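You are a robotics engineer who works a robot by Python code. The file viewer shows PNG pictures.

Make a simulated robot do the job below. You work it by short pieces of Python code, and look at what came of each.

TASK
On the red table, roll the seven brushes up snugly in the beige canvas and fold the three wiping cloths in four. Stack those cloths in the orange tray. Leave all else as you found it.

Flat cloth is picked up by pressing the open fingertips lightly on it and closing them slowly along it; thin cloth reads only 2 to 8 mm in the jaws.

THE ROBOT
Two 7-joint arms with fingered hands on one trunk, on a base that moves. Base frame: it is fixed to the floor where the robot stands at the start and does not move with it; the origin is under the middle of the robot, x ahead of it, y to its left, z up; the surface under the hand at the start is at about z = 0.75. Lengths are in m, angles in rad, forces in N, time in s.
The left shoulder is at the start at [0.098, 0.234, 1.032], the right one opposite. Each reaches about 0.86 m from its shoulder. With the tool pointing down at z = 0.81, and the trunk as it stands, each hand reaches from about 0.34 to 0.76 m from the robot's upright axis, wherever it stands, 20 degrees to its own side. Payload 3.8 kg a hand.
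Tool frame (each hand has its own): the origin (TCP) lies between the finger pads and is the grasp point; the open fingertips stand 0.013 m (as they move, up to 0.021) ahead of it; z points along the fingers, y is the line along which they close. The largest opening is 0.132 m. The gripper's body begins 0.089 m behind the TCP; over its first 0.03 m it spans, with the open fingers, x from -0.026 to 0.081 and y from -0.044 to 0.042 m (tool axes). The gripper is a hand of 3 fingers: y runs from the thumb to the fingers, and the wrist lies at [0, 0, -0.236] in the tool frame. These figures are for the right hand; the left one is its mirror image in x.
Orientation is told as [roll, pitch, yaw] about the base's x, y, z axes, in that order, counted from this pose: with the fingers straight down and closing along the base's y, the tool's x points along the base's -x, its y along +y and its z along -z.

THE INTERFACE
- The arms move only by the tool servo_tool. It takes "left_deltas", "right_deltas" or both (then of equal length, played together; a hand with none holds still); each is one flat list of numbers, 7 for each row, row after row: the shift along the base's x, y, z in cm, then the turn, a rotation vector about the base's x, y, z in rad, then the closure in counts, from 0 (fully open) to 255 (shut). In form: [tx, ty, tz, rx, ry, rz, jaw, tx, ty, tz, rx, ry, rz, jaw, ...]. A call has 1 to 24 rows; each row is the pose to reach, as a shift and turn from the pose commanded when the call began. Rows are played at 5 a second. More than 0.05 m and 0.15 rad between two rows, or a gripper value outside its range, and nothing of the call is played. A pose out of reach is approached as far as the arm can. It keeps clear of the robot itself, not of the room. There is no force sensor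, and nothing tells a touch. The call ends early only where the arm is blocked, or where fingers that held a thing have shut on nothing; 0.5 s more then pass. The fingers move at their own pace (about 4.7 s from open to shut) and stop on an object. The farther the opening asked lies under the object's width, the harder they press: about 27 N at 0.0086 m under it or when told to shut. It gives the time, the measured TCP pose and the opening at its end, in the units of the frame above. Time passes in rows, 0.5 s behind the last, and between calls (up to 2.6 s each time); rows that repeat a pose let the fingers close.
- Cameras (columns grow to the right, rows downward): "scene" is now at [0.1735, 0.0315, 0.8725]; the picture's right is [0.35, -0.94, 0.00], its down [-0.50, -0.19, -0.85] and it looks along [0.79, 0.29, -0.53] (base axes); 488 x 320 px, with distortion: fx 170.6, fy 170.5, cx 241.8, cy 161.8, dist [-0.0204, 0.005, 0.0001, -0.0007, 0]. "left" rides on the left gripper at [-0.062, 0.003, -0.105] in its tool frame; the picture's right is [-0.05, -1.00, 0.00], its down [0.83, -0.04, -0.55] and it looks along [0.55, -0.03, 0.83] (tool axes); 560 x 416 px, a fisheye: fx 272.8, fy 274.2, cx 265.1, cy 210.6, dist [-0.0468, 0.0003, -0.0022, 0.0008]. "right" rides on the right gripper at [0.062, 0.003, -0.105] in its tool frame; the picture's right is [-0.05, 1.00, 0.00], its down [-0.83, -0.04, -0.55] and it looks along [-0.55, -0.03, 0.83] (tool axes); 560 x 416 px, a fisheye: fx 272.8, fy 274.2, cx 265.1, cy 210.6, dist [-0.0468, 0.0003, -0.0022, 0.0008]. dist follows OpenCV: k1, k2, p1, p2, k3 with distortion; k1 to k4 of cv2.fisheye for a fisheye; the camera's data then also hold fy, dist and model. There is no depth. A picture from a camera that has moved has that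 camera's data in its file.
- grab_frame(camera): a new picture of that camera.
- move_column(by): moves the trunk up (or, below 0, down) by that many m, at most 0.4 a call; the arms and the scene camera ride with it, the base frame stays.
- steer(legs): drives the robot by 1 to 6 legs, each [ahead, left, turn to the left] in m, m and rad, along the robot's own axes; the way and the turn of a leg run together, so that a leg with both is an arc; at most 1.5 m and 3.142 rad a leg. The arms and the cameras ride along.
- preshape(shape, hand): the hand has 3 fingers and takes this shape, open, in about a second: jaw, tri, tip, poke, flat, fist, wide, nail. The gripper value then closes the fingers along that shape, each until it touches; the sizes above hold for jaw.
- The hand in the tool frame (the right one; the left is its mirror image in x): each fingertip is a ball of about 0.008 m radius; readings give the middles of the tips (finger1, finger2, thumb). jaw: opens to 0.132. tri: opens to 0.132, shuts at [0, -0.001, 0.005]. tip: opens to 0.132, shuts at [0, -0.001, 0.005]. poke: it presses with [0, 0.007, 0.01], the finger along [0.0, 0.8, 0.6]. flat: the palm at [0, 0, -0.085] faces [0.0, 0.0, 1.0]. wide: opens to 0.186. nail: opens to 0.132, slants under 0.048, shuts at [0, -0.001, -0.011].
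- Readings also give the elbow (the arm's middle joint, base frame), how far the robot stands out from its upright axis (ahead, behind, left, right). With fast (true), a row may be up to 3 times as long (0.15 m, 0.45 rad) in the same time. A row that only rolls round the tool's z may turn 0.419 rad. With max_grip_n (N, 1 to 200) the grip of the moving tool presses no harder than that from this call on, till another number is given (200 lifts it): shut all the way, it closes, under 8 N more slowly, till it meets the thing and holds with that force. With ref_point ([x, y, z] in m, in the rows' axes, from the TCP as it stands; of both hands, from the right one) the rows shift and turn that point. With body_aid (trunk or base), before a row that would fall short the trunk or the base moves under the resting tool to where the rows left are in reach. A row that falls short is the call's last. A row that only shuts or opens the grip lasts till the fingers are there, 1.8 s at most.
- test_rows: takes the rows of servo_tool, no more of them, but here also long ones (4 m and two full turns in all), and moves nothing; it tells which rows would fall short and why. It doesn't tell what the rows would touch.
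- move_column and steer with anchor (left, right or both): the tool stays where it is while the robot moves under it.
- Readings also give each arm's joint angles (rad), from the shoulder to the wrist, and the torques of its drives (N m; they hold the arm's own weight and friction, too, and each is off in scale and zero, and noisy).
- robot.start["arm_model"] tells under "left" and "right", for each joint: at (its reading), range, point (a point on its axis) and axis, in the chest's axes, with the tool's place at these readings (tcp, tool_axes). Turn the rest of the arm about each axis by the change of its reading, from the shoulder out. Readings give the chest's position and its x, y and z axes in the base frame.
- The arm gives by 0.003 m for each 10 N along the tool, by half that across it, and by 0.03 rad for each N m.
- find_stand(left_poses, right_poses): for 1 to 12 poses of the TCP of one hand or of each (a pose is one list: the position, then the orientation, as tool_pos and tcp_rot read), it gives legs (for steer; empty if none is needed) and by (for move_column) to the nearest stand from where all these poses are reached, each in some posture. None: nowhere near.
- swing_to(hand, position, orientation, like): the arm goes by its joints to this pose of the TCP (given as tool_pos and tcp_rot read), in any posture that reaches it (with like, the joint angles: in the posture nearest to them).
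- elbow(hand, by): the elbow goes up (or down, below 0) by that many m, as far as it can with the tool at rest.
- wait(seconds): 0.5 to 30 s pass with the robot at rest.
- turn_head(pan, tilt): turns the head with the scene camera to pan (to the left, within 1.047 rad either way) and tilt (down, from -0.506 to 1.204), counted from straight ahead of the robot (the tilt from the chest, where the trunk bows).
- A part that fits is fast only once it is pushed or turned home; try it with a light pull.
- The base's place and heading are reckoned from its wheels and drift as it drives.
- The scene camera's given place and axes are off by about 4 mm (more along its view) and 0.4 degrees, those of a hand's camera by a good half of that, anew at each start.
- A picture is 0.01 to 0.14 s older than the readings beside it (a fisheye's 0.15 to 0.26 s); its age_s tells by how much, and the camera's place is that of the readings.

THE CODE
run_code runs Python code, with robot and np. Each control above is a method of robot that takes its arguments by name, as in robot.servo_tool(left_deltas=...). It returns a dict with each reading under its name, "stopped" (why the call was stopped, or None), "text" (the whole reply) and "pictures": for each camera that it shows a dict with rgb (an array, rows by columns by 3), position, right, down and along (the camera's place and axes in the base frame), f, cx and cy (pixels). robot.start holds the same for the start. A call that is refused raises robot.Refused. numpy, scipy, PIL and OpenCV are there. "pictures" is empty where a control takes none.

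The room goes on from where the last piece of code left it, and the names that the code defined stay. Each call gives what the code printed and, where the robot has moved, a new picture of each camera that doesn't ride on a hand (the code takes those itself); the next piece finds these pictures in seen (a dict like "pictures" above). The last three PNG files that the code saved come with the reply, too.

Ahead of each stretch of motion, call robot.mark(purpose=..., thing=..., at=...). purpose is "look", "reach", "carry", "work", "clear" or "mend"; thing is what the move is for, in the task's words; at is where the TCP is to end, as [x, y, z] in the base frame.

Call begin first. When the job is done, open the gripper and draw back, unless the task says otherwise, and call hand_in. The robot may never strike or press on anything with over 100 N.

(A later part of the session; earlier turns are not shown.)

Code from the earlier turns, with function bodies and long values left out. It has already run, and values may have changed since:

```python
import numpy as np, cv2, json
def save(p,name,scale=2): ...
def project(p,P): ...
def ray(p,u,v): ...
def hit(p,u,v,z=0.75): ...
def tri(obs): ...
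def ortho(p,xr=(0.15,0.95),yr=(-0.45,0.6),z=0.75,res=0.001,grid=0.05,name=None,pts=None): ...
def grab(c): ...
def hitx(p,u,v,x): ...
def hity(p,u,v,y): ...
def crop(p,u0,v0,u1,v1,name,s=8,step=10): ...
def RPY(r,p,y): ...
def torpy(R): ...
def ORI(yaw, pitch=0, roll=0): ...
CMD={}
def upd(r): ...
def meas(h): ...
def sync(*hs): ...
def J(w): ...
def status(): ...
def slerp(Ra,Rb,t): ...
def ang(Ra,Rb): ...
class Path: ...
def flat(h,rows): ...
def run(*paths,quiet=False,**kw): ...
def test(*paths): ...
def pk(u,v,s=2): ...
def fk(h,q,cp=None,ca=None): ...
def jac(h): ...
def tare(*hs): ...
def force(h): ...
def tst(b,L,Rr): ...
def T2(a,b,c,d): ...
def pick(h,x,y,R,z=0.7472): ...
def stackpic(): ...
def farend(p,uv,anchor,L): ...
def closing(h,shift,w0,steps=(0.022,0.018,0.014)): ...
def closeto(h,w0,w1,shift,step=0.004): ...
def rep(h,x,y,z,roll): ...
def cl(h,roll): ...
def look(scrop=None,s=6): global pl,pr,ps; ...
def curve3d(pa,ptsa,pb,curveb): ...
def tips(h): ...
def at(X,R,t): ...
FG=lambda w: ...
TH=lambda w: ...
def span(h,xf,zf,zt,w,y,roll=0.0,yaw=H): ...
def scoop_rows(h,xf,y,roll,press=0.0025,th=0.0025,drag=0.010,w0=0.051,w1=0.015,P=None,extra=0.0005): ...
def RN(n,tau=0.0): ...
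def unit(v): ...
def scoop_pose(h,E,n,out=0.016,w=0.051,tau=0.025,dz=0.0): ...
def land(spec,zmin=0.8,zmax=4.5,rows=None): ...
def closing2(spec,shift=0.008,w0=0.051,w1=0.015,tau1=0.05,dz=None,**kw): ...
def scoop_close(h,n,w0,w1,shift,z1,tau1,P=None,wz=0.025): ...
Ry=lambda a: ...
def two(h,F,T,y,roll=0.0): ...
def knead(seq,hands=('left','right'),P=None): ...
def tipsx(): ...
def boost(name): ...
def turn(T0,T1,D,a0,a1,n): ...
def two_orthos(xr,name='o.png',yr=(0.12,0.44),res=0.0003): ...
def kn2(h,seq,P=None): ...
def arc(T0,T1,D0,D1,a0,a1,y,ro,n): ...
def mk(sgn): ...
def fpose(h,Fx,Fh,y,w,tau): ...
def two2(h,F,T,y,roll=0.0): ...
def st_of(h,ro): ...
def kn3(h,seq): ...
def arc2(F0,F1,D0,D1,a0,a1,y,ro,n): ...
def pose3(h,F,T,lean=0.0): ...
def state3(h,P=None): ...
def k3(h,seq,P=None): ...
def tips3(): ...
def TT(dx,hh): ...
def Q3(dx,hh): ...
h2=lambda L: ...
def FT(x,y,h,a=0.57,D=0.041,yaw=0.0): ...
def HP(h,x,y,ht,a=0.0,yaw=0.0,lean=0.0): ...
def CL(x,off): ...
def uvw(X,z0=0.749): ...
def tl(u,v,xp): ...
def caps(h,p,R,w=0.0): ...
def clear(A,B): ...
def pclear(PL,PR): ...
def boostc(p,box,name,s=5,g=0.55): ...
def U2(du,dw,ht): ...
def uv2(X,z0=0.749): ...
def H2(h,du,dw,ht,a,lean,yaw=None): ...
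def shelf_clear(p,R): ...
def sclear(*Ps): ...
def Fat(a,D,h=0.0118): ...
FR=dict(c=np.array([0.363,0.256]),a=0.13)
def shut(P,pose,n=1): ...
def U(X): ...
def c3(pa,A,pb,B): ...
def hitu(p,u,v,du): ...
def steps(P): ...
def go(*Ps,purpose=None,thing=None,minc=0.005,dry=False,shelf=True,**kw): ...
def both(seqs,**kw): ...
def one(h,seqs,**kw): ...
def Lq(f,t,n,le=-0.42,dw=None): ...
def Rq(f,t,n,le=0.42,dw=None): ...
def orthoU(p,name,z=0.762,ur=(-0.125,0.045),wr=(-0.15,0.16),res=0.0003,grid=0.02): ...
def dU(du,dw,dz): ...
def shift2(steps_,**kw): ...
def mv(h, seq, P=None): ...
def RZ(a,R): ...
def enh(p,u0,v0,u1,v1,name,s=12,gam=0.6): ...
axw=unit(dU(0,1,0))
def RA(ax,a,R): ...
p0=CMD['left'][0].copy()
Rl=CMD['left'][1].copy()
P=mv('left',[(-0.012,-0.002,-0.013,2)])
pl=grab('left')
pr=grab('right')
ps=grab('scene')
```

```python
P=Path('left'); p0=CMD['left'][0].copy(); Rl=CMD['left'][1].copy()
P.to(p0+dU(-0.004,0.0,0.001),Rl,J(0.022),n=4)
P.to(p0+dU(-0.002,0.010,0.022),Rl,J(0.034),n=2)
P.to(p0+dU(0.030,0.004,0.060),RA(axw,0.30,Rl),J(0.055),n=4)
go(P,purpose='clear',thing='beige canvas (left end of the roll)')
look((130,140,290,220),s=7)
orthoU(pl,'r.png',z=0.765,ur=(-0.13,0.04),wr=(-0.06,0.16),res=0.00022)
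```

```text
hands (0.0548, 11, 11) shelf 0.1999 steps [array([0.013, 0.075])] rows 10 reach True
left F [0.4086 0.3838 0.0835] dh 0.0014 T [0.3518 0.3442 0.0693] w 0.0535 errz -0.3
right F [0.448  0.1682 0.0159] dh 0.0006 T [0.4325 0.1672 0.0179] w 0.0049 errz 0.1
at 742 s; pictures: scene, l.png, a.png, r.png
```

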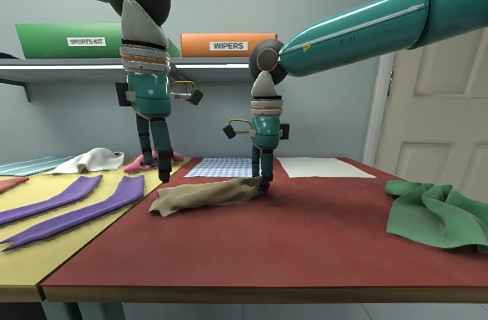

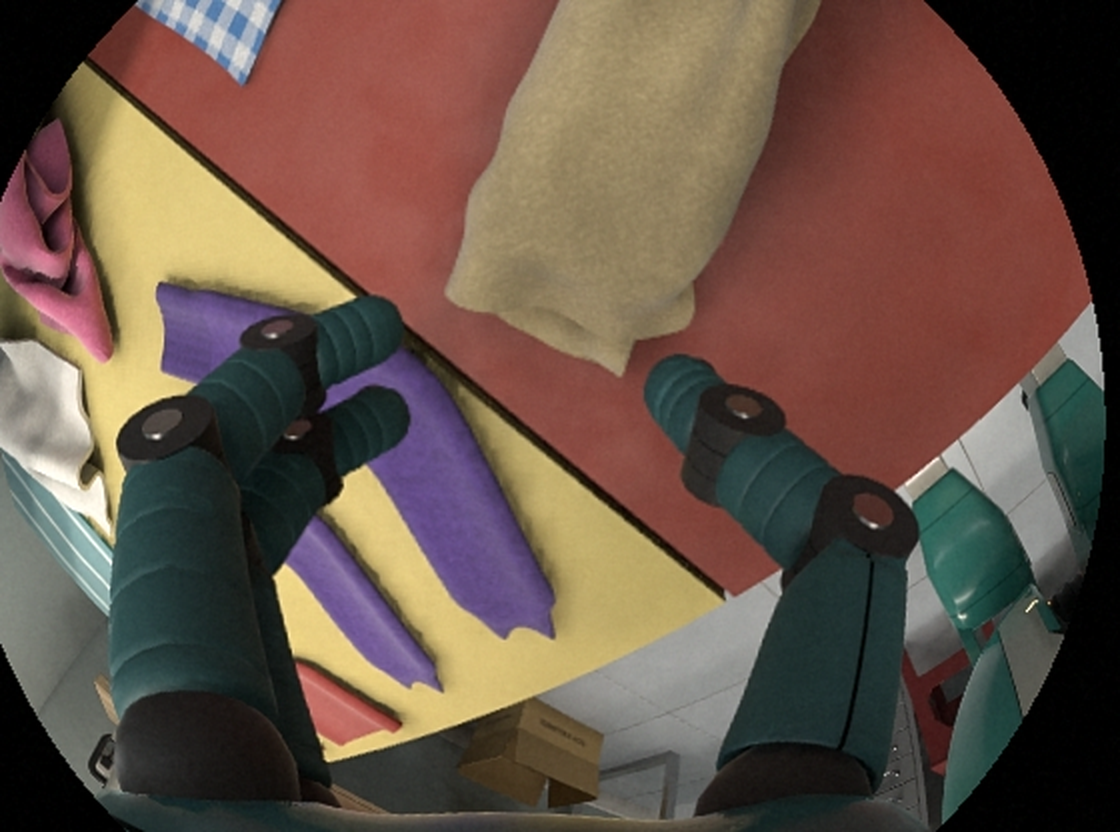

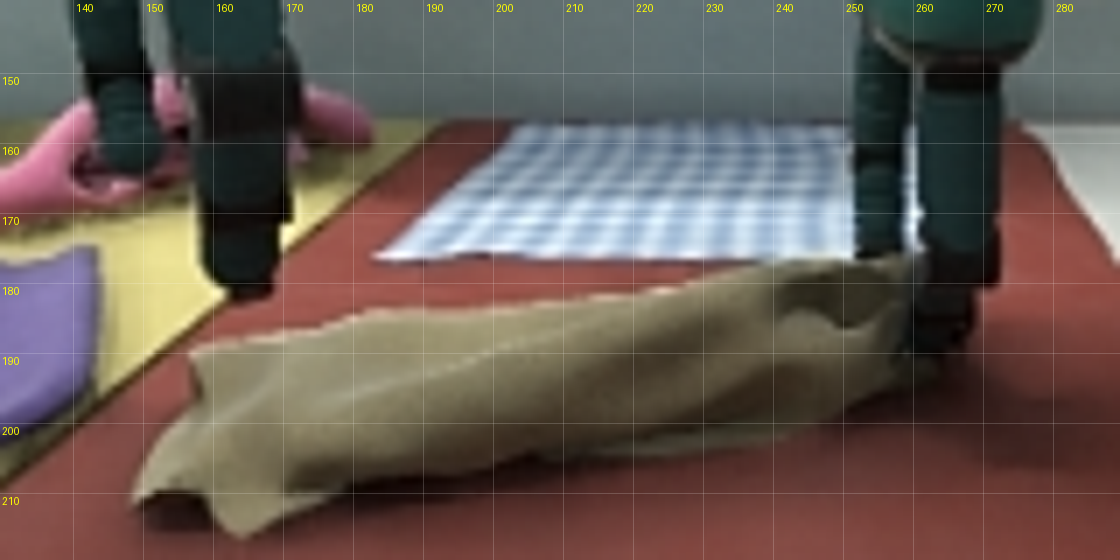

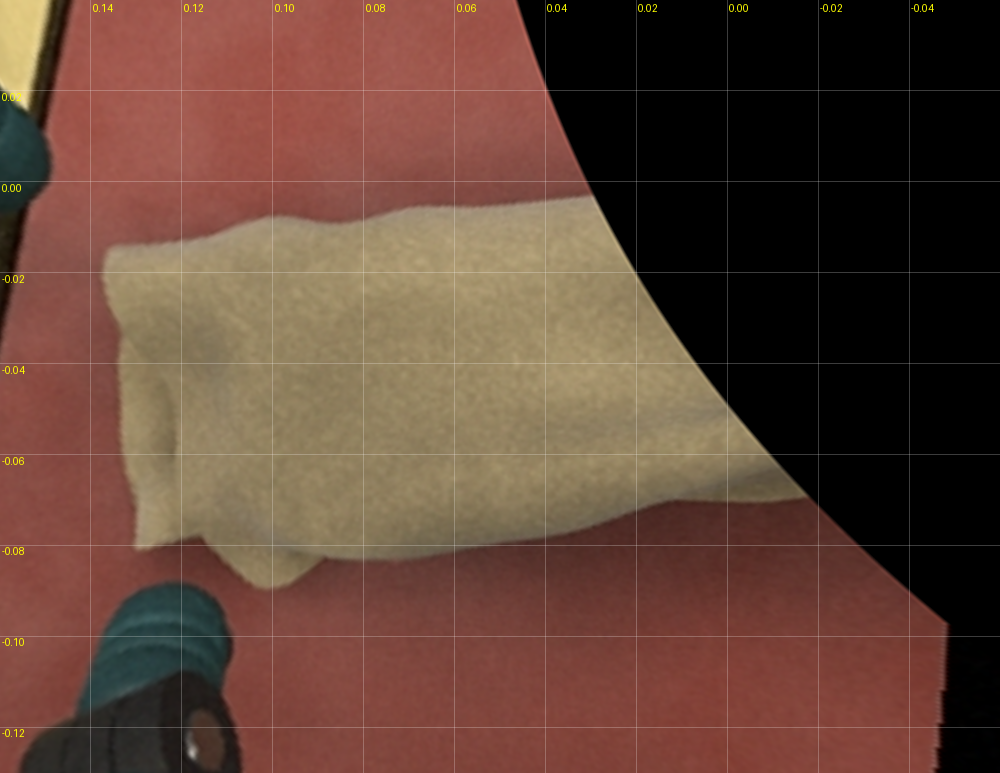

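```python
P=Path('right'); p0=CMD['right'][0].copy(); Rr=CMD['right'][1].copy()
P.to(p0+dU(0.001,0.0,0.001),Rr,J(0.022),n=4)
P.to(p0+dU(0.003,-0.010,0.024),Rr,J(0.034),n=2)
P.to(p0+dU(0.012,0.004,0.062),RZ(0.2,Rr),J(0.055),n=4)
go(P,purpose='clear',thing='beige canvas (right end of the roll)')
look((130,140,290,220),s=7)
orthoU(pr,'l.png',z=0.765,ur=(-0.11,0.06),wr=(-0.13,0.09),res=0.00022)
```

```text
hands (0.0319, 11, 11) shelf 0.1129 steps [array([0.013, 0.05 ])] rows 10 reach True
left F [0.4086 0.3842 0.0832] dh 0.0014 T [0.3518 0.3446 0.069 ] w 0.0536 errz -0.6
right F [0.483  0.1819 0.0795] dh -0.0004 T [0.4143 0.1642 0.0738] w 0.0529 errz 0.2
at 745 s; pictures: scene, r.png, a.png, l.png
```

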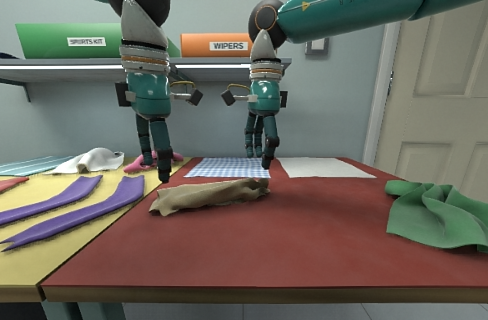

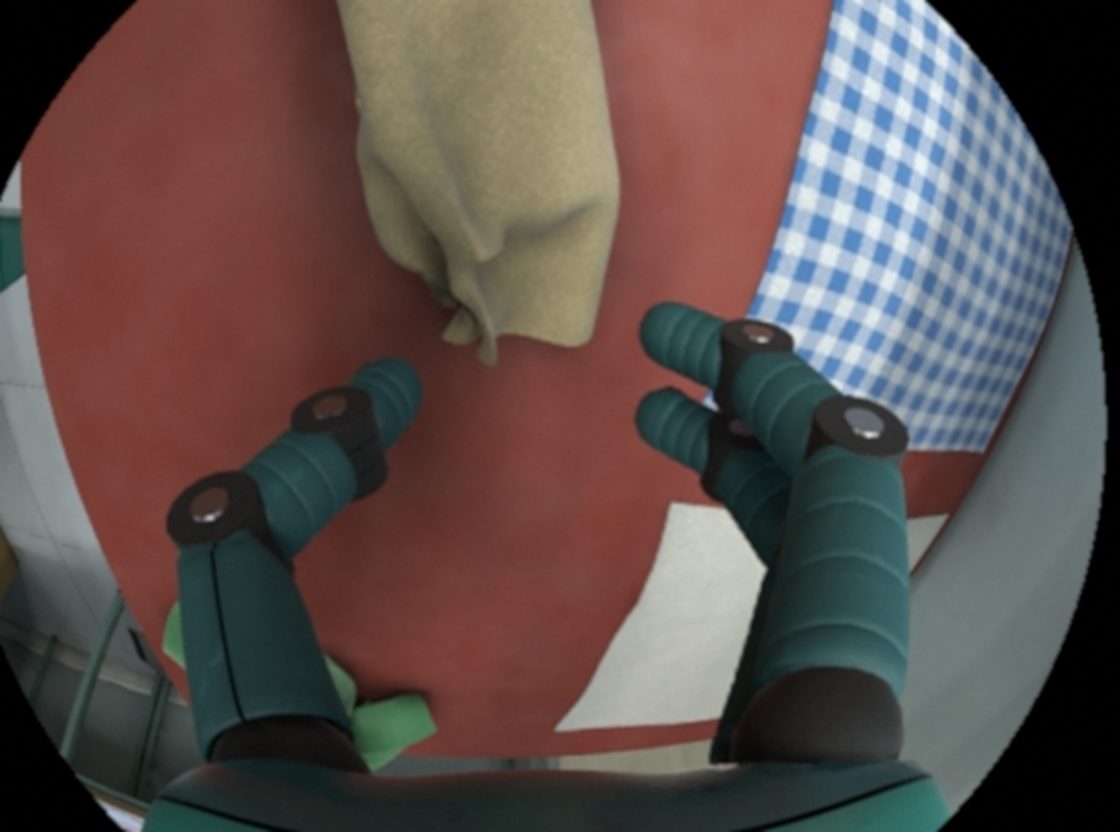

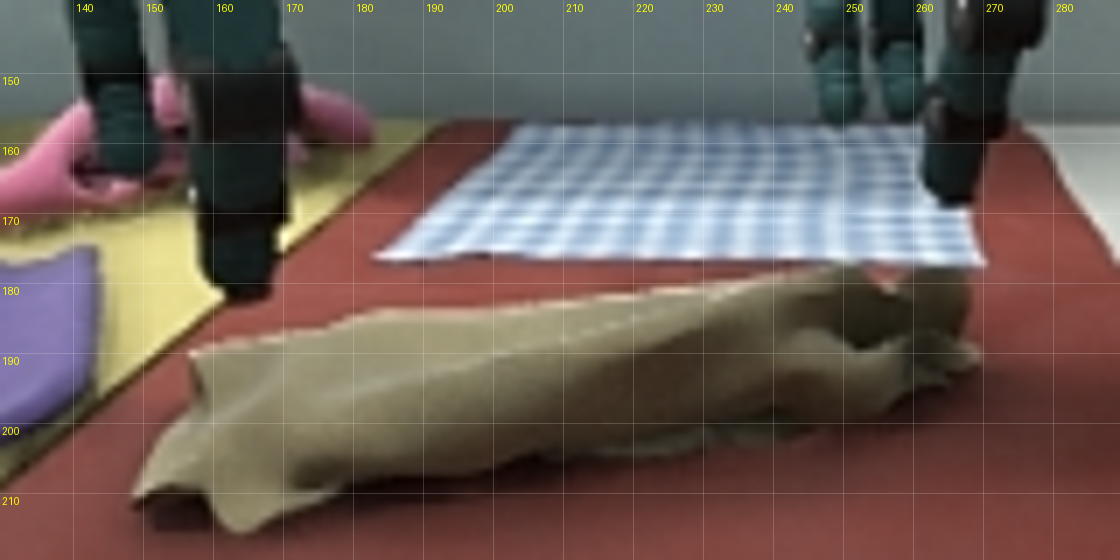

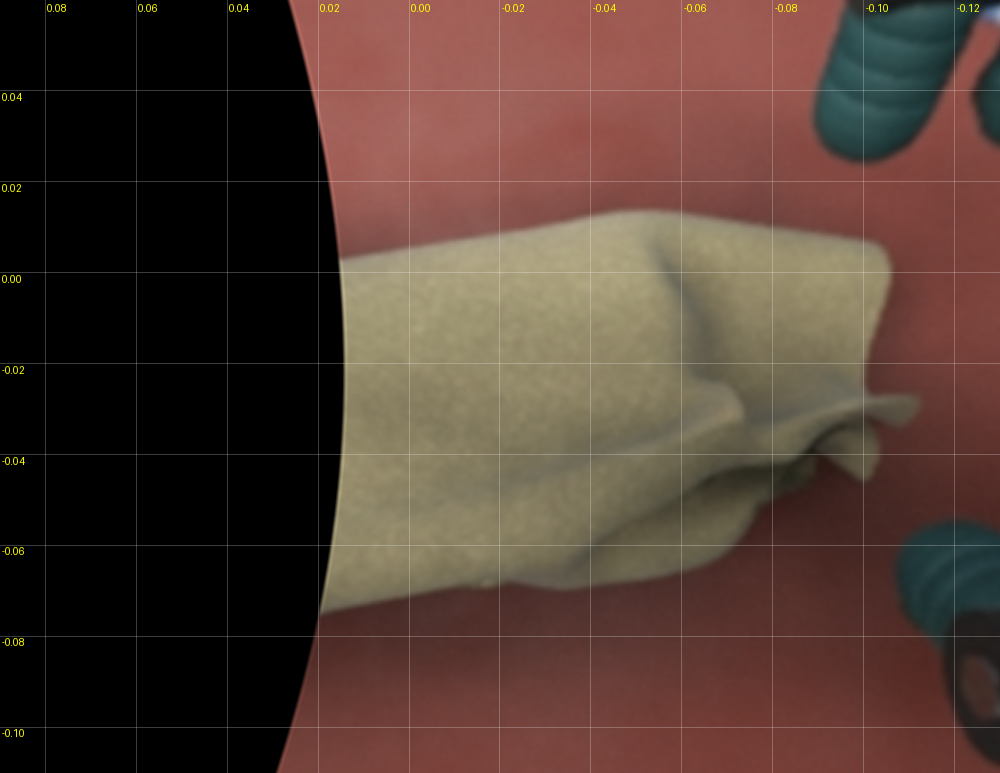

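```python
FR_old=dict(FR)
c=U2(-0.036,0.025,0); FR['c']=np.array([c[0],c[1]]); FR['a']=0.31
print(FR, dU(1,0,0))
axw=unit(dU(0,1,0))
def yawto(P,pose,sign,n,mid=None):
    # turn about the vertical in the given sense while going to pose
    p0,Ra,j0=P.p.copy(),P.R.copy(),P.j; p1,Rb,j1=pose
    a0=np.arctan2(Ra[1,1],Ra[0,1]); a1=np.arctan2(Rb[1,1],Rb[0,1])
    d=(a1-a0)%(2*np.pi)
    if sign<0: d-=2*np.pi
    Rb0=RZ(-d,Rb)
    for i in range(1,n+1):
        t=i/n; s=t*t*(3-2*t)
        p=p0+(p1-p0)*s
        if mid is not None: p=p+np.array(mid)*np.sin(np.pi*t)
        P.to(p,RZ(d*t,slerp(Ra,Rb0,t)),j0+(j1-j0)*t,n=1)
    return P
PL=yawto(Path('left'),pose3('left',U2(-0.054,0.055,0.05),U2(0.051,0.055,0.05),-0.05),+1,22,mid=(0,0.015,0.0))
PR=yawto(Path('right'),pose3('right',U2(-0.054,-0.045,0.05),U2(0.051,-0.045,0.05),0.05),-1,22,mid=(-0.01,-0.03,0.0))
go(PL,PR,purpose='reach',thing='beige canvas (snug the roll)',dry=True)
```

```text
{'c': array([0.41452926, 0.27681708]), 'a': 0.31} [0.95233357 0.30505864 0.        ]
hands (-0.0229, 12, 12) shelf 0.1142 steps [array([0.004, 0.129]), array([0.006, 0.14 ])] rows 22 reach False
left hand would fall short: row 22 (row 22: the arm would meet the other arm; short by 0.001 m and 0.07 rad; another posture of the arm reaches the last pose; with body_aid the robot looks for a place from which the rows are in reach)
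right hand would fall short: row 22 (row 22: the arm would meet the other arm; short by 0.003 m and 0.105 rad; another posture of the arm reaches the last pose; with body_aid the robot looks for a place from which the rows are in reach)
left fingertips at the last pose, as now bent (base frame): [[0.359, 0.33, 0.798], [0.366, 0.307, 0.797], [0.43, 0.34, 0.797]]
right fingertips at the last pose, as now bent (base frame): [[0.396, 0.212, 0.8], [0.389, 0.235, 0.8], [0.46, 0.245, 0.801]]
NOT RUN
at 745 s; pictures: scene
```

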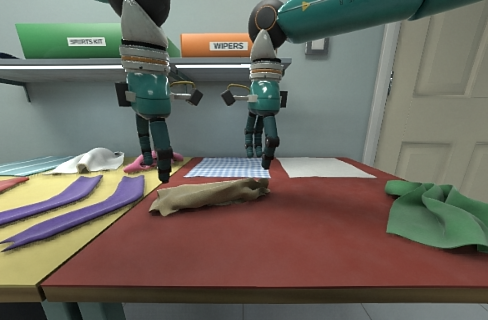

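```python
LL,LR=-0.13,0.13; WL,WR=0.060,-0.050
PL=yawto(Path('left'),pose3('left',U2(-0.054,WL,0.05),U2(0.051,WL,0.05),LL),+1,22,mid=(0,0.015,0.0))
PR=yawto(Path('right'),pose3('right',U2(-0.054,WR,0.05),U2(0.051,WR,0.05),LR),-1,22,mid=(-0.01,-0.03,0.0))
ok=go(PL,PR,purpose='reach',thing='beige canvas (snug the roll)')
if ok:
    look((130,140,290,220),s=7)
    orthoU(pr,'r.png',z=0.762,ur=(-0.08,0.08),wr=(-0.15,0.08),res=0.00022)
    orthoU(pl,'l.png',z=0.762,ur=(-0.08,0.08),wr=(-0.08,0.15),res=0.00022)
```

```text
hands (-0.0289, 12, 12) shelf 0.1141 steps [array([0.003, 0.129]), array([0.006, 0.14 ])] rows 22 reach False
left hand would fall short: row 20, 21 (row 20: the arm would meet the other arm; short by 0.003 m and 0.122 rad; another posture of the arm reaches the last pose; with body_aid the robot looks for a place from which the rows are in reach)
right hand would fall short: row 19, 20, 21 (row 19: the arm would meet the other arm; short by 0.004 m and 0.087 rad; another posture of the arm reaches the last pose; with body_aid the robot looks for a place from which the rows are in reach)
left fingertips at the last pose, as now bent (base frame): [[0.357, 0.335, 0.799], [0.364, 0.312, 0.796], [0.428, 0.345, 0.797]]
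right fingertips at the last pose, as now bent (base frame): [[0.398, 0.207, 0.801], [0.39, 0.23, 0.799], [0.462, 0.24, 0.801]]
NOT RUN
at 745 s; pictures: scene
```

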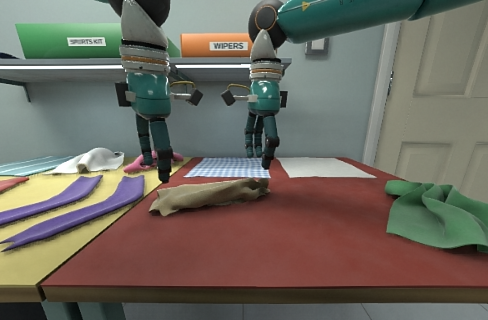

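```python
for h,w,l in [('left',WL,LL),('right',WR,LR)]:
    p,R,j=pose3(h,U2(-0.054,w,0.05),U2(0.051,w,0.05),l)
    print(h,uv2(p),uv2(p-0.236*R[:,2]))
for l in (0.05,0.1,0.15,0.2):
    PL=Path('left');PR=Path('right')
    a=pose3('left',U2(-0.054,WL,0.05),U2(0.051,WL,0.05),l); b=pose3('right',U2(-0.054,WR,0.05),U2(0.051,WR,0.05),-l)
    PL=yawto(Path('left'),a,+1,22,mid=(0,0.015,0.0)); PR=yawto(Path('right'),b,-1,22,mid=(-0.01,-0.03,0.0))
    print(l); go(PL,PR,purpose='reach',thing='x',dry=True)
```

```text
left [-0.0019  0.0594  0.0532] [0.0014 0.0288 0.2872]
right [-0.0019 -0.0494  0.0562] [ 0.0014 -0.0188  0.2902]
0.05
hands (0.0097, 12, 12) shelf 0.1047 steps [array([0.003, 0.13 ]), array([0.006, 0.14 ])] rows 22 reach True
NOT RUN
0.1
hands (0.0214, 12, 12) shelf 0.0971 steps [array([0.003, 0.13 ]), array([0.006, 0.14 ])] rows 22 reach True
NOT RUN
0.15
hands (0.0333, 12, 12) shelf 0.0893 steps [array([0.003, 0.13 ]), array([0.006, 0.141])] rows 22 reach True
NOT RUN
0.2
hands (0.035, 11, 11) shelf 0.0817 steps [array([0.003, 0.131]), array([0.006, 0.141])] rows 22 reach True
NOT RUN
at 745 s; pictures: scene
```

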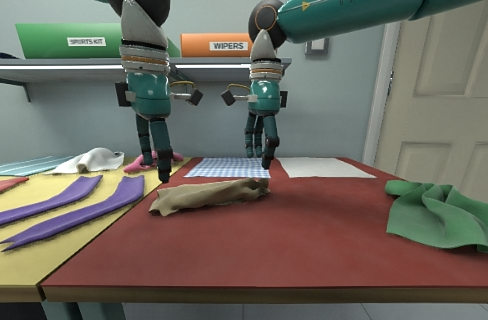

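```python
LL,LR=0.08,-0.08
PL=yawto(Path('left'),pose3('left',U2(-0.054,WL,0.05),U2(0.051,WL,0.05),LL),+1,22,mid=(0,0.015,0.0))
PR=yawto(Path('right'),pose3('right',U2(-0.054,WR,0.05),U2(0.051,WR,0.05),LR),-1,22,mid=(-0.01,-0.03,0.0))
ok=go(PL,PR,purpose='reach',thing='beige canvas (snug the roll)')
if ok:
    look((130,140,290,220),s=7)
    orthoU(pr,'r.png',z=0.762,ur=(-0.08,0.08),wr=(-0.15,0.08),res=0.00022)
    orthoU(pl,'l.png',z=0.762,ur=(-0.08,0.08),wr=(-0.08,0.15),res=0.00022)
```

```text
hands (0.0167, 12, 12) shelf 0.1002 steps [array([0.003, 0.13 ]), array([0.006, 0.14 ])] rows 22 reach True
left F [0.3444 0.3178 0.0489] dh -0.0001 T [0.4441 0.3504 0.0496] w 0.0873 errz -1.2
right F [0.3774 0.2138 0.0502] dh -0.0034 T [0.4773 0.2453 0.0499] w 0.0875 errz 0.5
at 750 s; pictures: scene, a.png, r.png, l.png
```

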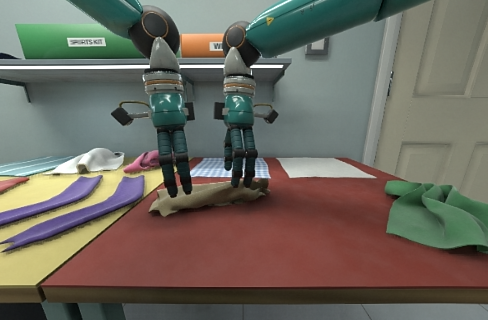

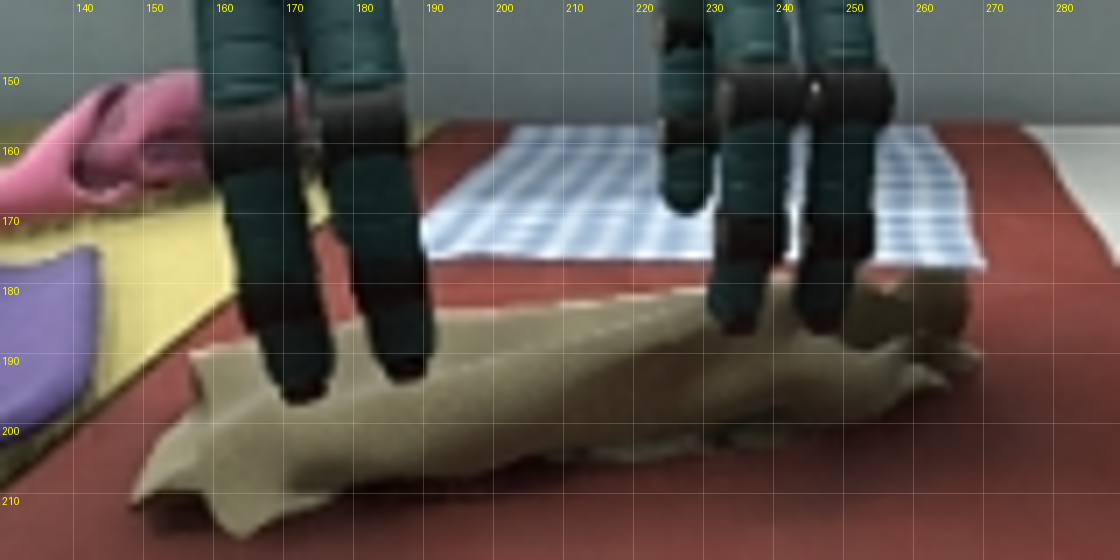

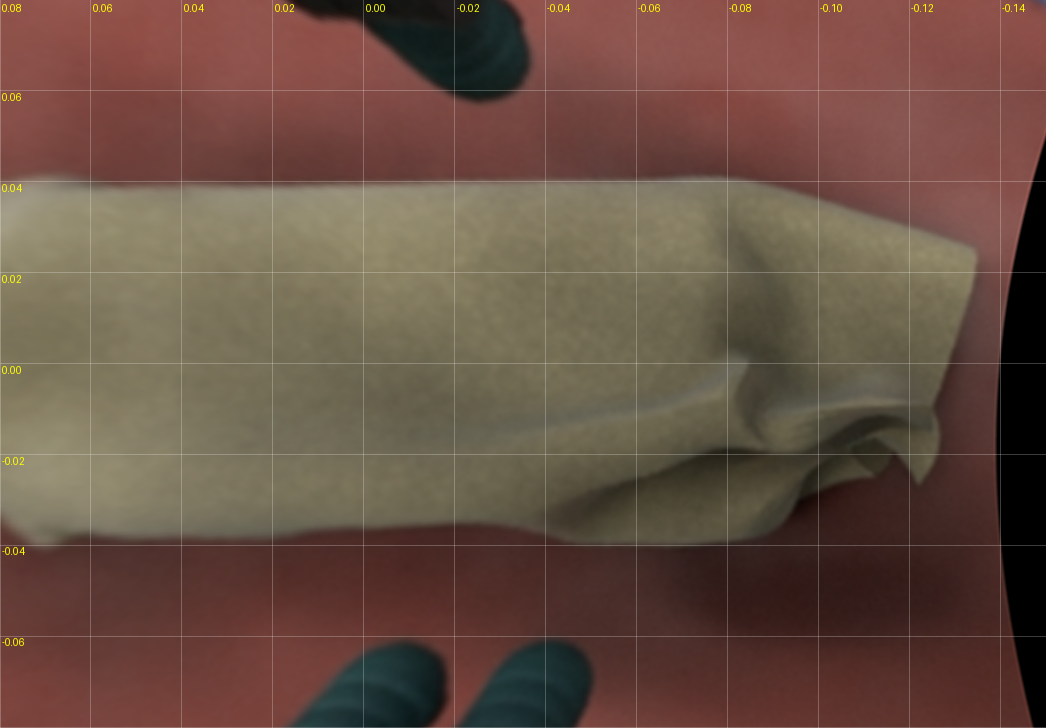

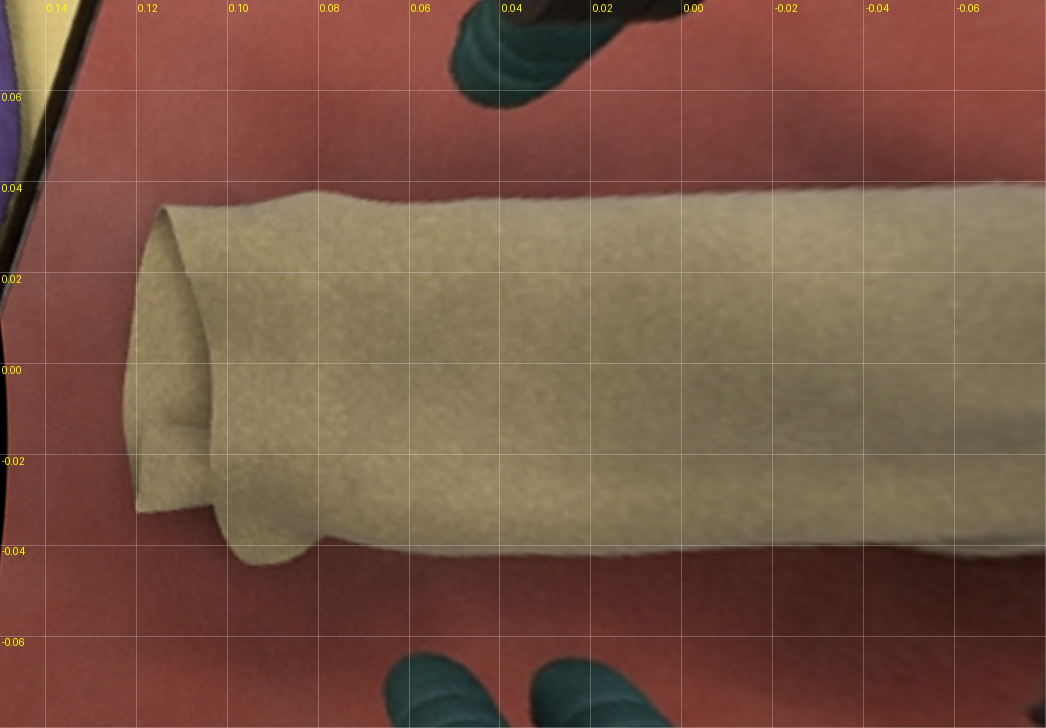

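```python
def two(seq):
    # seq of (F du, F h, T du, T h, rows)
    PL=k3('left',[(U2(f,WL,fh),U2(t,WL,th),LL,n) for f,fh,t,th,n in seq])
    PR=k3('right',[(U2(f,WR,fh),U2(t,WR,th),LR,n) for f,fh,t,th,n in seq])
    return PL,PR
PL,PR=two([(-0.054,0.020,0.051,0.020,2),(-0.052,0.0085,0.050,0.008,2),(-0.045,0.0085,0.027,0.008,6)])
go(PL,PR,purpose='work',thing='beige canvas (snug the roll)',max_grip_n=6)
def tops():
    look((130,140,290,220),s=7)
    orthoU(pr,'r.png',z=0.765,ur=(-0.08,0.07),wr=(-0.15,0.06),res=0.00025)
    orthoU(pl,'l.png',z=0.765,ur=(-0.08,0.07),wr=(-0.06,0.15),res=0.00025)
tops()
for h in ('left','right'): print(h,[uv2(t).tolist() for t in tips(h)])
```

```text
hands (0.0167, 12, 12) shelf 0.1056 steps [array([0.015, 0.003]), array([0.015, 0.003])] rows 10 reach True
left F [0.3535 0.3212 0.0079] dh -0.0004 T [0.4249 0.3451 0.008 ] w 0.0587 errz -0.1
right F [0.3866 0.2165 0.0095] dh -0.0011 T [0.4528 0.2374 0.0079] w 0.0529 errz 0.4
left [[-0.0445, 0.0727, 0.0062], [-0.0446, 0.049, 0.0066], [0.0307, 0.0619, 0.0065]]
right [[-0.0463, -0.061, 0.0104], [-0.0436, -0.0369, 0.0115], [0.0244, -0.0492, 0.0094]]
at 753 s; pictures: scene, a.png, r.png, l.png
```

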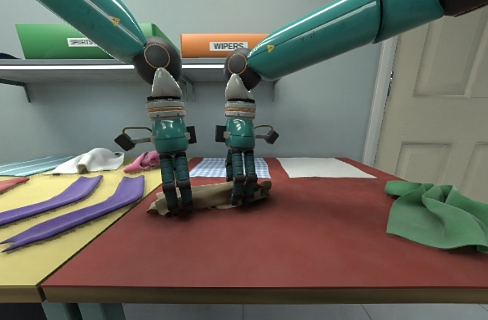

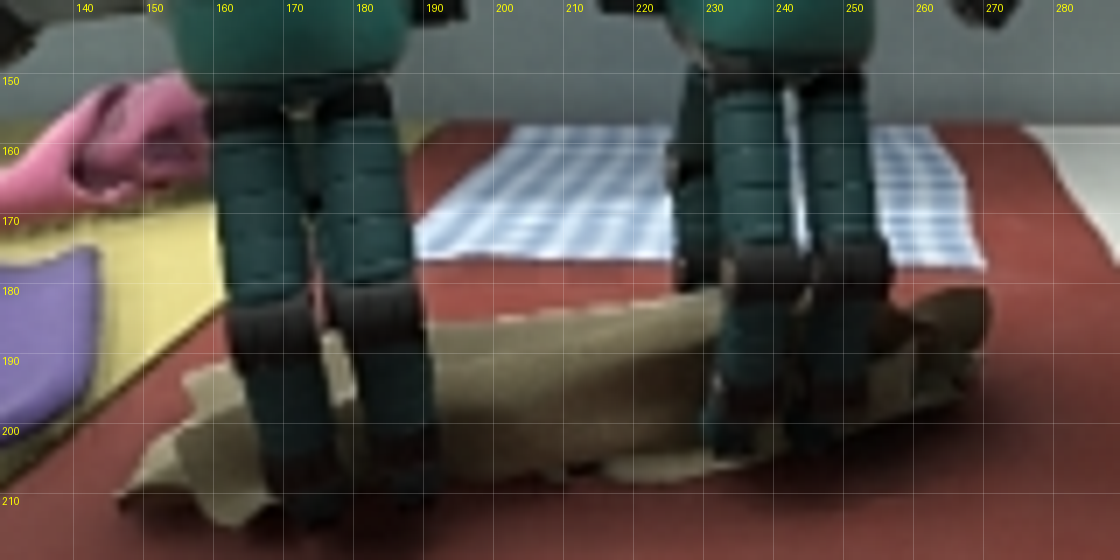

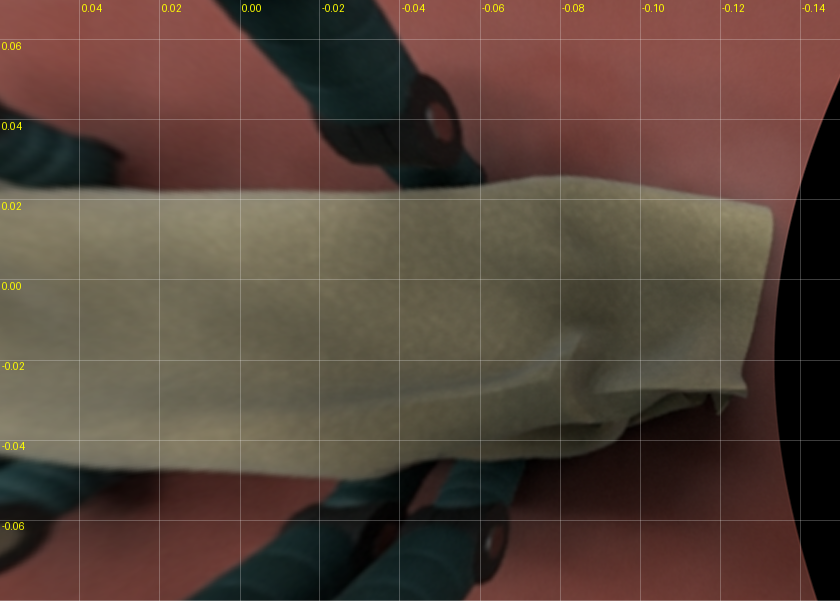

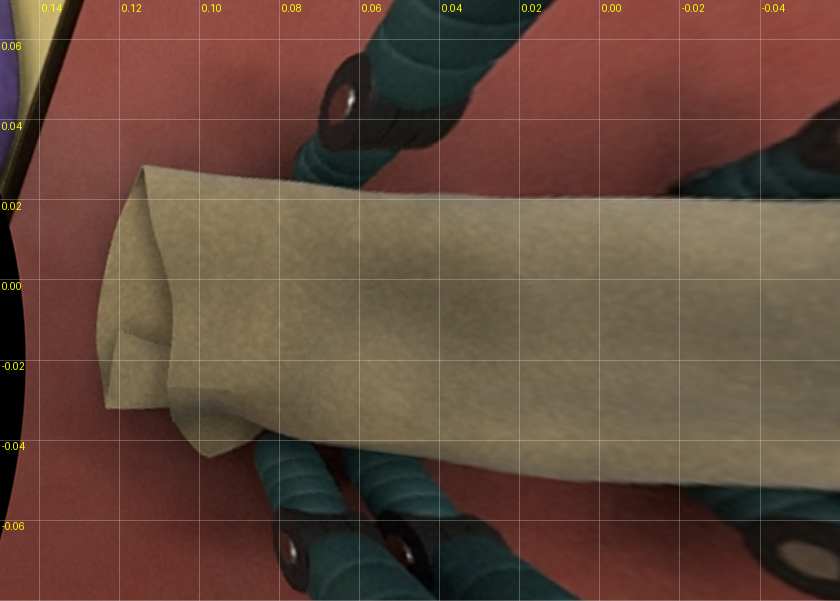

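```python
PL,PR=two([(-0.062,0.011,0.027,0.008,3),(-0.082,0.012,0.017,0.008,3),(-0.112,0.012,-0.013,0.008,5)])
go(PL,PR,purpose='work',thing='beige canvas (snug the roll)',max_grip_n=6)
def tops(ur=(-0.08,0.07)):
    look((120,150,290,235),s=7)
    orthoU(pr,'r.png',z=0.765,ur=ur,wr=(-0.15,0.06),res=0.00025)
    orthoU(pl,'l.png',z=0.765,ur=ur,wr=(-0.06,0.15),res=0.00025)
tops((-0.13,0.02))
for h in ('left','right'): print(h,[uv2(t).tolist() for t in tips(h)])
```

```text
hands (0.0167, 12, 12) shelf 0.1162 steps [array([0.006, 0.009]), array([0.006, 0.009])] rows 11 reach True
left F [0.2902 0.3007 0.0111] dh -0.0014 T [0.3837 0.3316 0.0082] w 0.0826 errz -0.4
right F [0.3224 0.196  0.0131] dh -0.002 T [0.4169 0.2262 0.0084] w 0.0823 errz 0.4
left [[-0.1105, 0.0725, 0.0089], [-0.1117, 0.0489, 0.0103], [-0.0126, 0.0616, 0.0067]]
right [[-0.1125, -0.0606, 0.0136], [-0.1124, -0.0371, 0.0156], [-0.0132, -0.0489, 0.0099]]
at 756 s; pictures: scene, a.png, r.png, l.png
```

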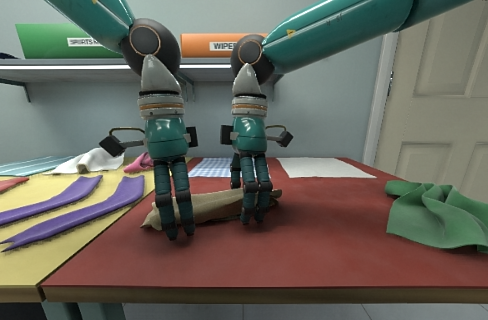

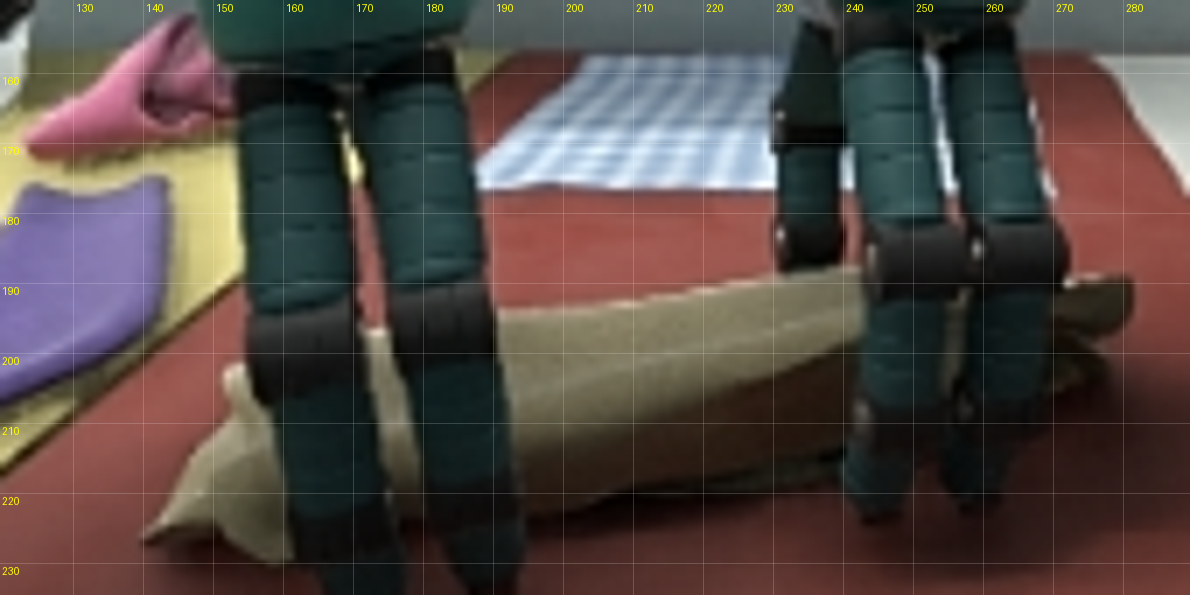

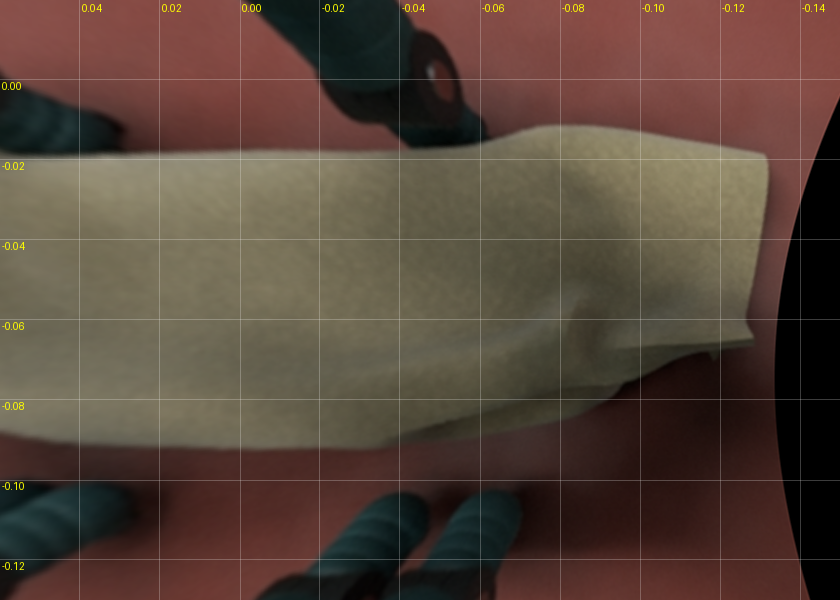

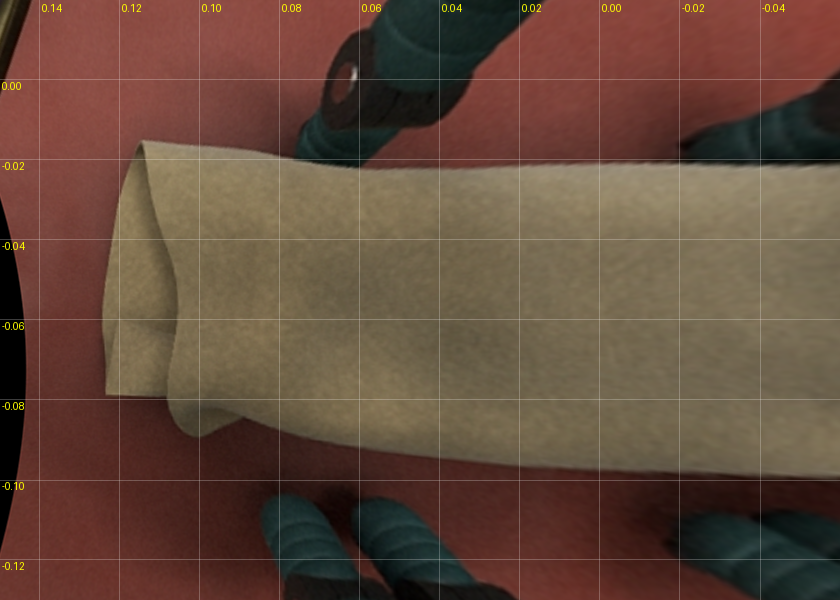

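```python
for p,nm,P0 in [(pl,'l.png',U2(-0.055,0.105,0.76)),(pr,'r.png',U2(-0.055,-0.105,0.76))]:
    u,v=np.ravel(project(p,np.array(P0)))[:2]; print(u,v)
    u=int(u);v=int(v)
    enh(p,max(u-110,0),max(v-80,0),min(u+110,560),min(v+80,416),nm,s=5,gam=0.8)
enh(ps,130,180,290,235,'a.png',s=7)
```

```text
291.5087690802718 100.50808938541333
236.16010484967575 72.39034703066511
at 756 s; pictures: l.png, r.png, a.png
```

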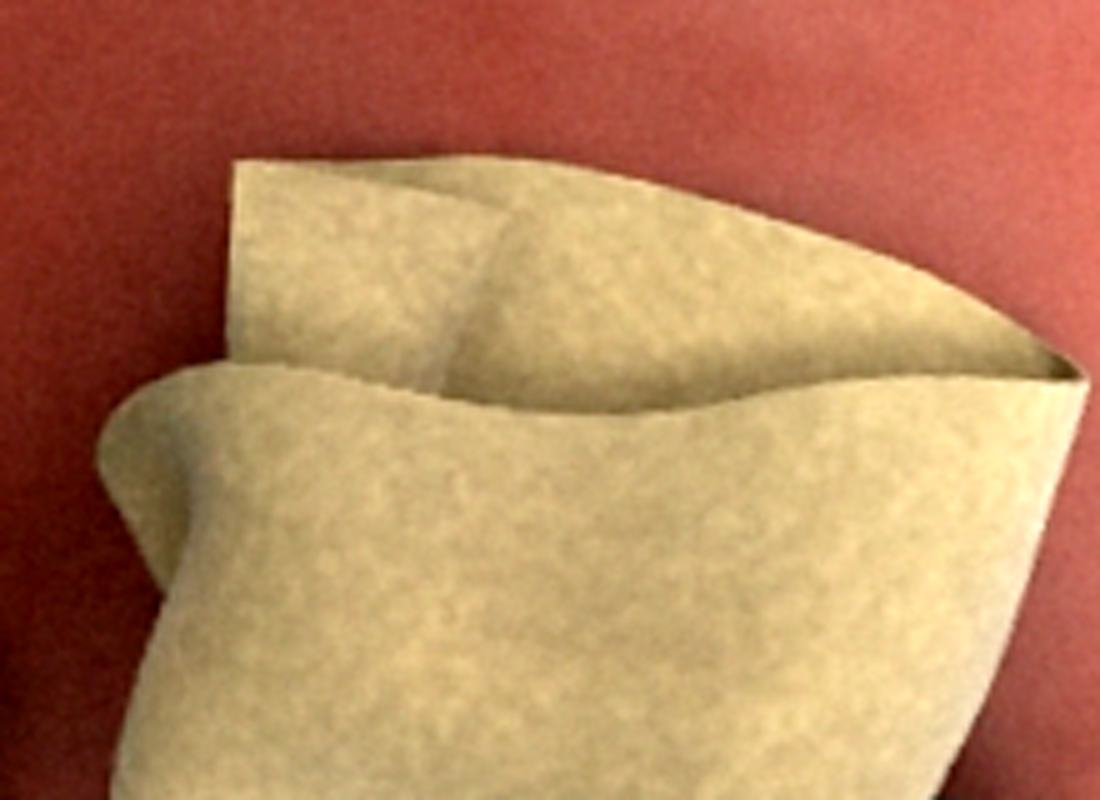

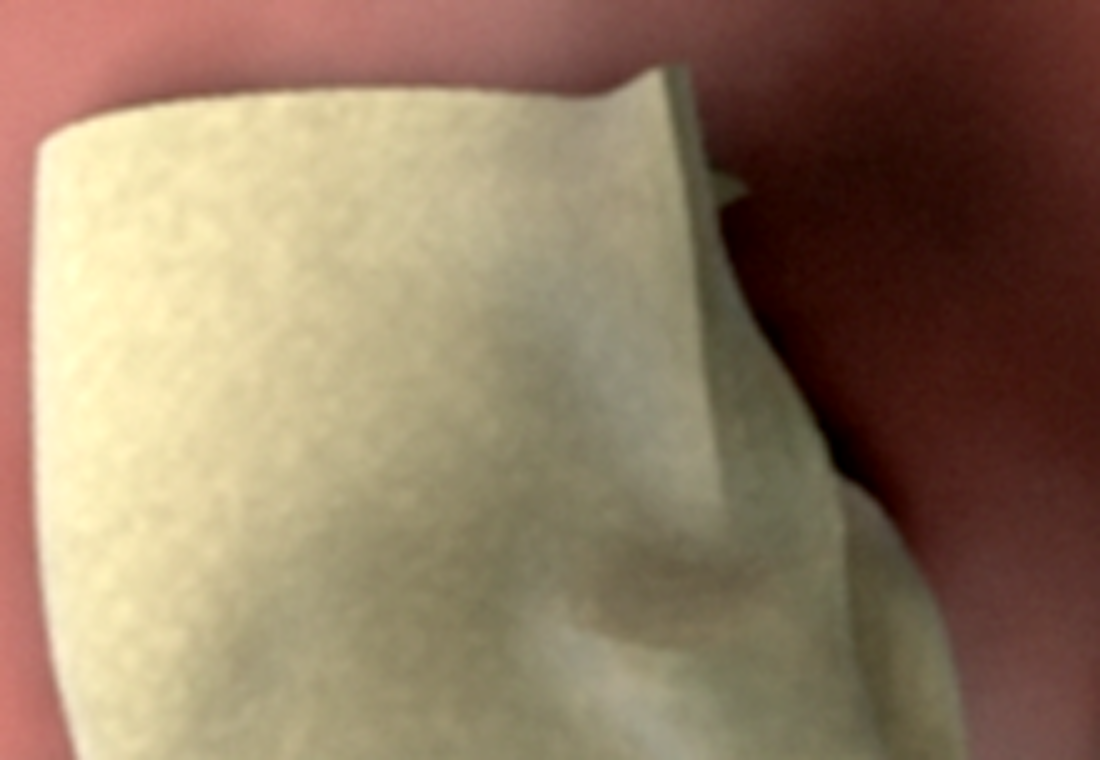

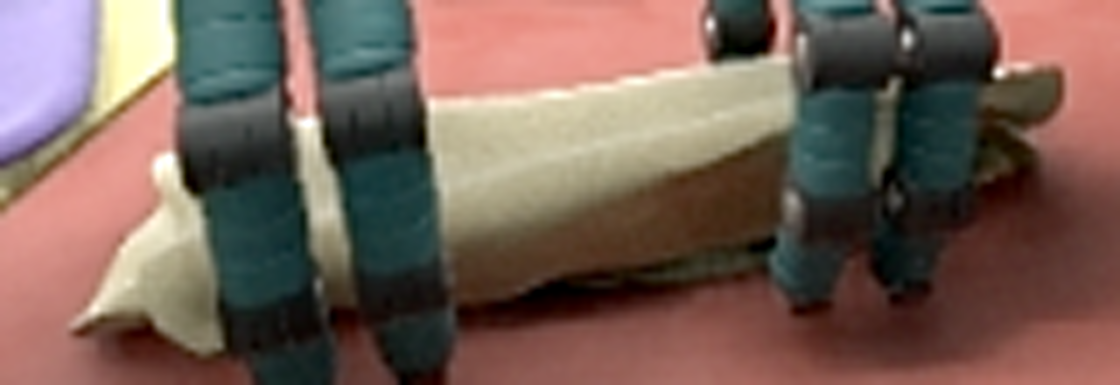

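```python
def px(u0,v0,s,L): return [(u0+a/s,v0+b/s) for a,b in L]
A=px(181,20,5,[(236,162),(515,213),(230,358),(100,460),(1088,378),(460,156)])
print(A)
r=tri([(pl,*A[0]),(ps,130+72/7+1.0,180+332/7)]); print('left fold tip',uv2(r[0]),r[1])
r=tri([(pl,*A[3]),(ps,130+210/7+1.0,180+355/7)]); print('left tail corner',uv2(r[0]),r[1])
r=tri([(pl,*A[4]),(ps,130+163/7+1.0,180+157/7)]); print('left front fold',uv2(r[0]),r[1])
for nm,a in zip(['tip','lip corner','fold at outer','tail','front','bottom edge'],A): print(nm,[uv2(hit(pl,*a,z)).tolist() for z in (0.752,0.760)])
B=px(126,0,5,[(748,190),(675,66),(838,470),(42,150),(720,500)])
for nm,a in zip(['inner tip','ear top','tail notch','front','ear base'],B): print(nm,[uv2(hit(pr,*a,z)).tolist() for z in (0.754,0.765,0.778)])
r=tri([(pr,*B[0]),(ps,130+1042/7+1.0,180+158/7)]); print('right inner tip',uv2(r[0]),r[1])
r=tri([(pr,*B[1]),(ps,130+1060/7+1.0,180+68/7)]); print('right ear top',uv2(r[0]),r[1])
```

```text
[(228.2, 52.4), (284.0, 62.6), (227.0, 91.6), (201.0, 112.0), (398.6, 95.6), (273.0, 51.2)]
left fold tip [-0.0791  0.1192  0.0063] [0.003522170561019436, 0.0035221705610194317]
left tail corner [-0.0916  0.0918  0.0024] [0.004174338744643572, 0.004174338744643546]
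left front fold [-0.0109  0.1109  0.0107] [0.003122866066584751, 0.0031228660665847136]
tip [[-0.0807, 0.1223, 0.003], [-0.0792, 0.123, 0.011]]
lip corner [[-0.0587, 0.1188, 0.003], [-0.0588, 0.1197, 0.011]]
fold at outer [[-0.0811, 0.1053, 0.003], [-0.0796, 0.1073, 0.011]]
tail [[-0.0925, 0.0961, 0.003], [-0.0902, 0.0987, 0.011]]
front [[-0.0088, 0.1125, 0.003], [-0.0126, 0.1139, 0.011]]
bottom edge [[-0.0632, 0.1233, 0.003], [-0.063, 0.1239, 0.011]]
inner tip [[-0.0713, -0.1178, 0.005], [-0.0702, -0.1181, 0.016], [-0.0689, -0.1185, 0.029]]
ear top [[-0.0662, -0.129, 0.005], [-0.0656, -0.1282, 0.016], [-0.0649, -0.1273, 0.029]]
tail notch [[-0.0777, -0.093, 0.005], [-0.076, -0.0957, 0.016], [-0.074, -0.099, 0.029]]
front [[-0.0143, -0.1313, 0.005], [-0.0188, -0.1303, 0.016], [-0.0241, -0.1292, 0.029]]
ear base [[-0.0677, -0.0908, 0.005], [-0.067, -0.0938, 0.016], [-0.0661, -0.0973, 0.029]]
right inner tip [-0.0713 -0.118   0.0061] [0.00022262838194597213, 0.00022262838194590128]
right ear top [-0.0647 -0.1269  0.0286] [0.0005402971484889956, 0.0005402971484890567]
at 756 s; pictures: none, as the robot has not moved
```

```python
PL=k3('left',[(U2(-0.108,0.064,0.040),U2(-0.008,0.064,0.040),LL,2),
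              (U2(-0.100,0.105,0.046),U2(-0.022,0.105,0.046),0.02,4),
              (U2(-0.093,0.132,0.024),U2(-0.036,0.124,0.026),0.0,4),
              (U2(-0.092,0.130,0.0075),U2(-0.039,0.119,0.014),0.0,2),
              (U2(-0.091,0.117,0.0045),U2(-0.040,0.116,0.0068),0.0,3)])
PR=k3('right',[(U2(-0.108,-0.054,0.044),U2(-0.008,-0.054,0.044),LR,2),
              (U2(-0.102,-0.090,0.052),U2(-0.022,-0.090,0.050),-0.02,4),
              (U2(-0.096,-0.108,0.036),U2(-0.034,-0.108,0.036),0.0,4),
              (U2(-0.095,-0.108,0.016),U2(-0.035,-0.108,0.018),0.0,2),
              (U2(-0.093,-0.108,0.0045),U2(-0.035,-0.108,0.0080),0.0,3)])
go(PL,PR,purpose='reach',thing='beige canvas (inner folds at the ends of the roll)',max_grip_n=15)
look((120,150,300,235),s=6)
for h in ('left','right'): print(h,[uv2(t).tolist() for t in tips(h)])
```

```text
hands (0.0209, 12, 12) shelf 0.1471 steps [array([0.015, 0.069]), array([0.017, 0.02 ])] rows 15 reach True
left F [0.2926 0.3618 0.0075] dh -0.0003 T [0.34   0.3761 0.009 ] w 0.0342 errz 2.6
right F [0.3568 0.1461 0.0075] dh 0.001 T [0.4134 0.1641 0.0112] w 0.0418 errz 2.9
left [[-0.0896, 0.1305, 0.0059], [-0.0907, 0.1056, 0.0062], [-0.0407, 0.1173, 0.0075]]
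right [[-0.095, -0.1185, 0.0095], [-0.0946, -0.0953, 0.0085], [-0.0355, -0.107, 0.0127]]
at 761 s; pictures: scene, r.png, l.png, a.png
```

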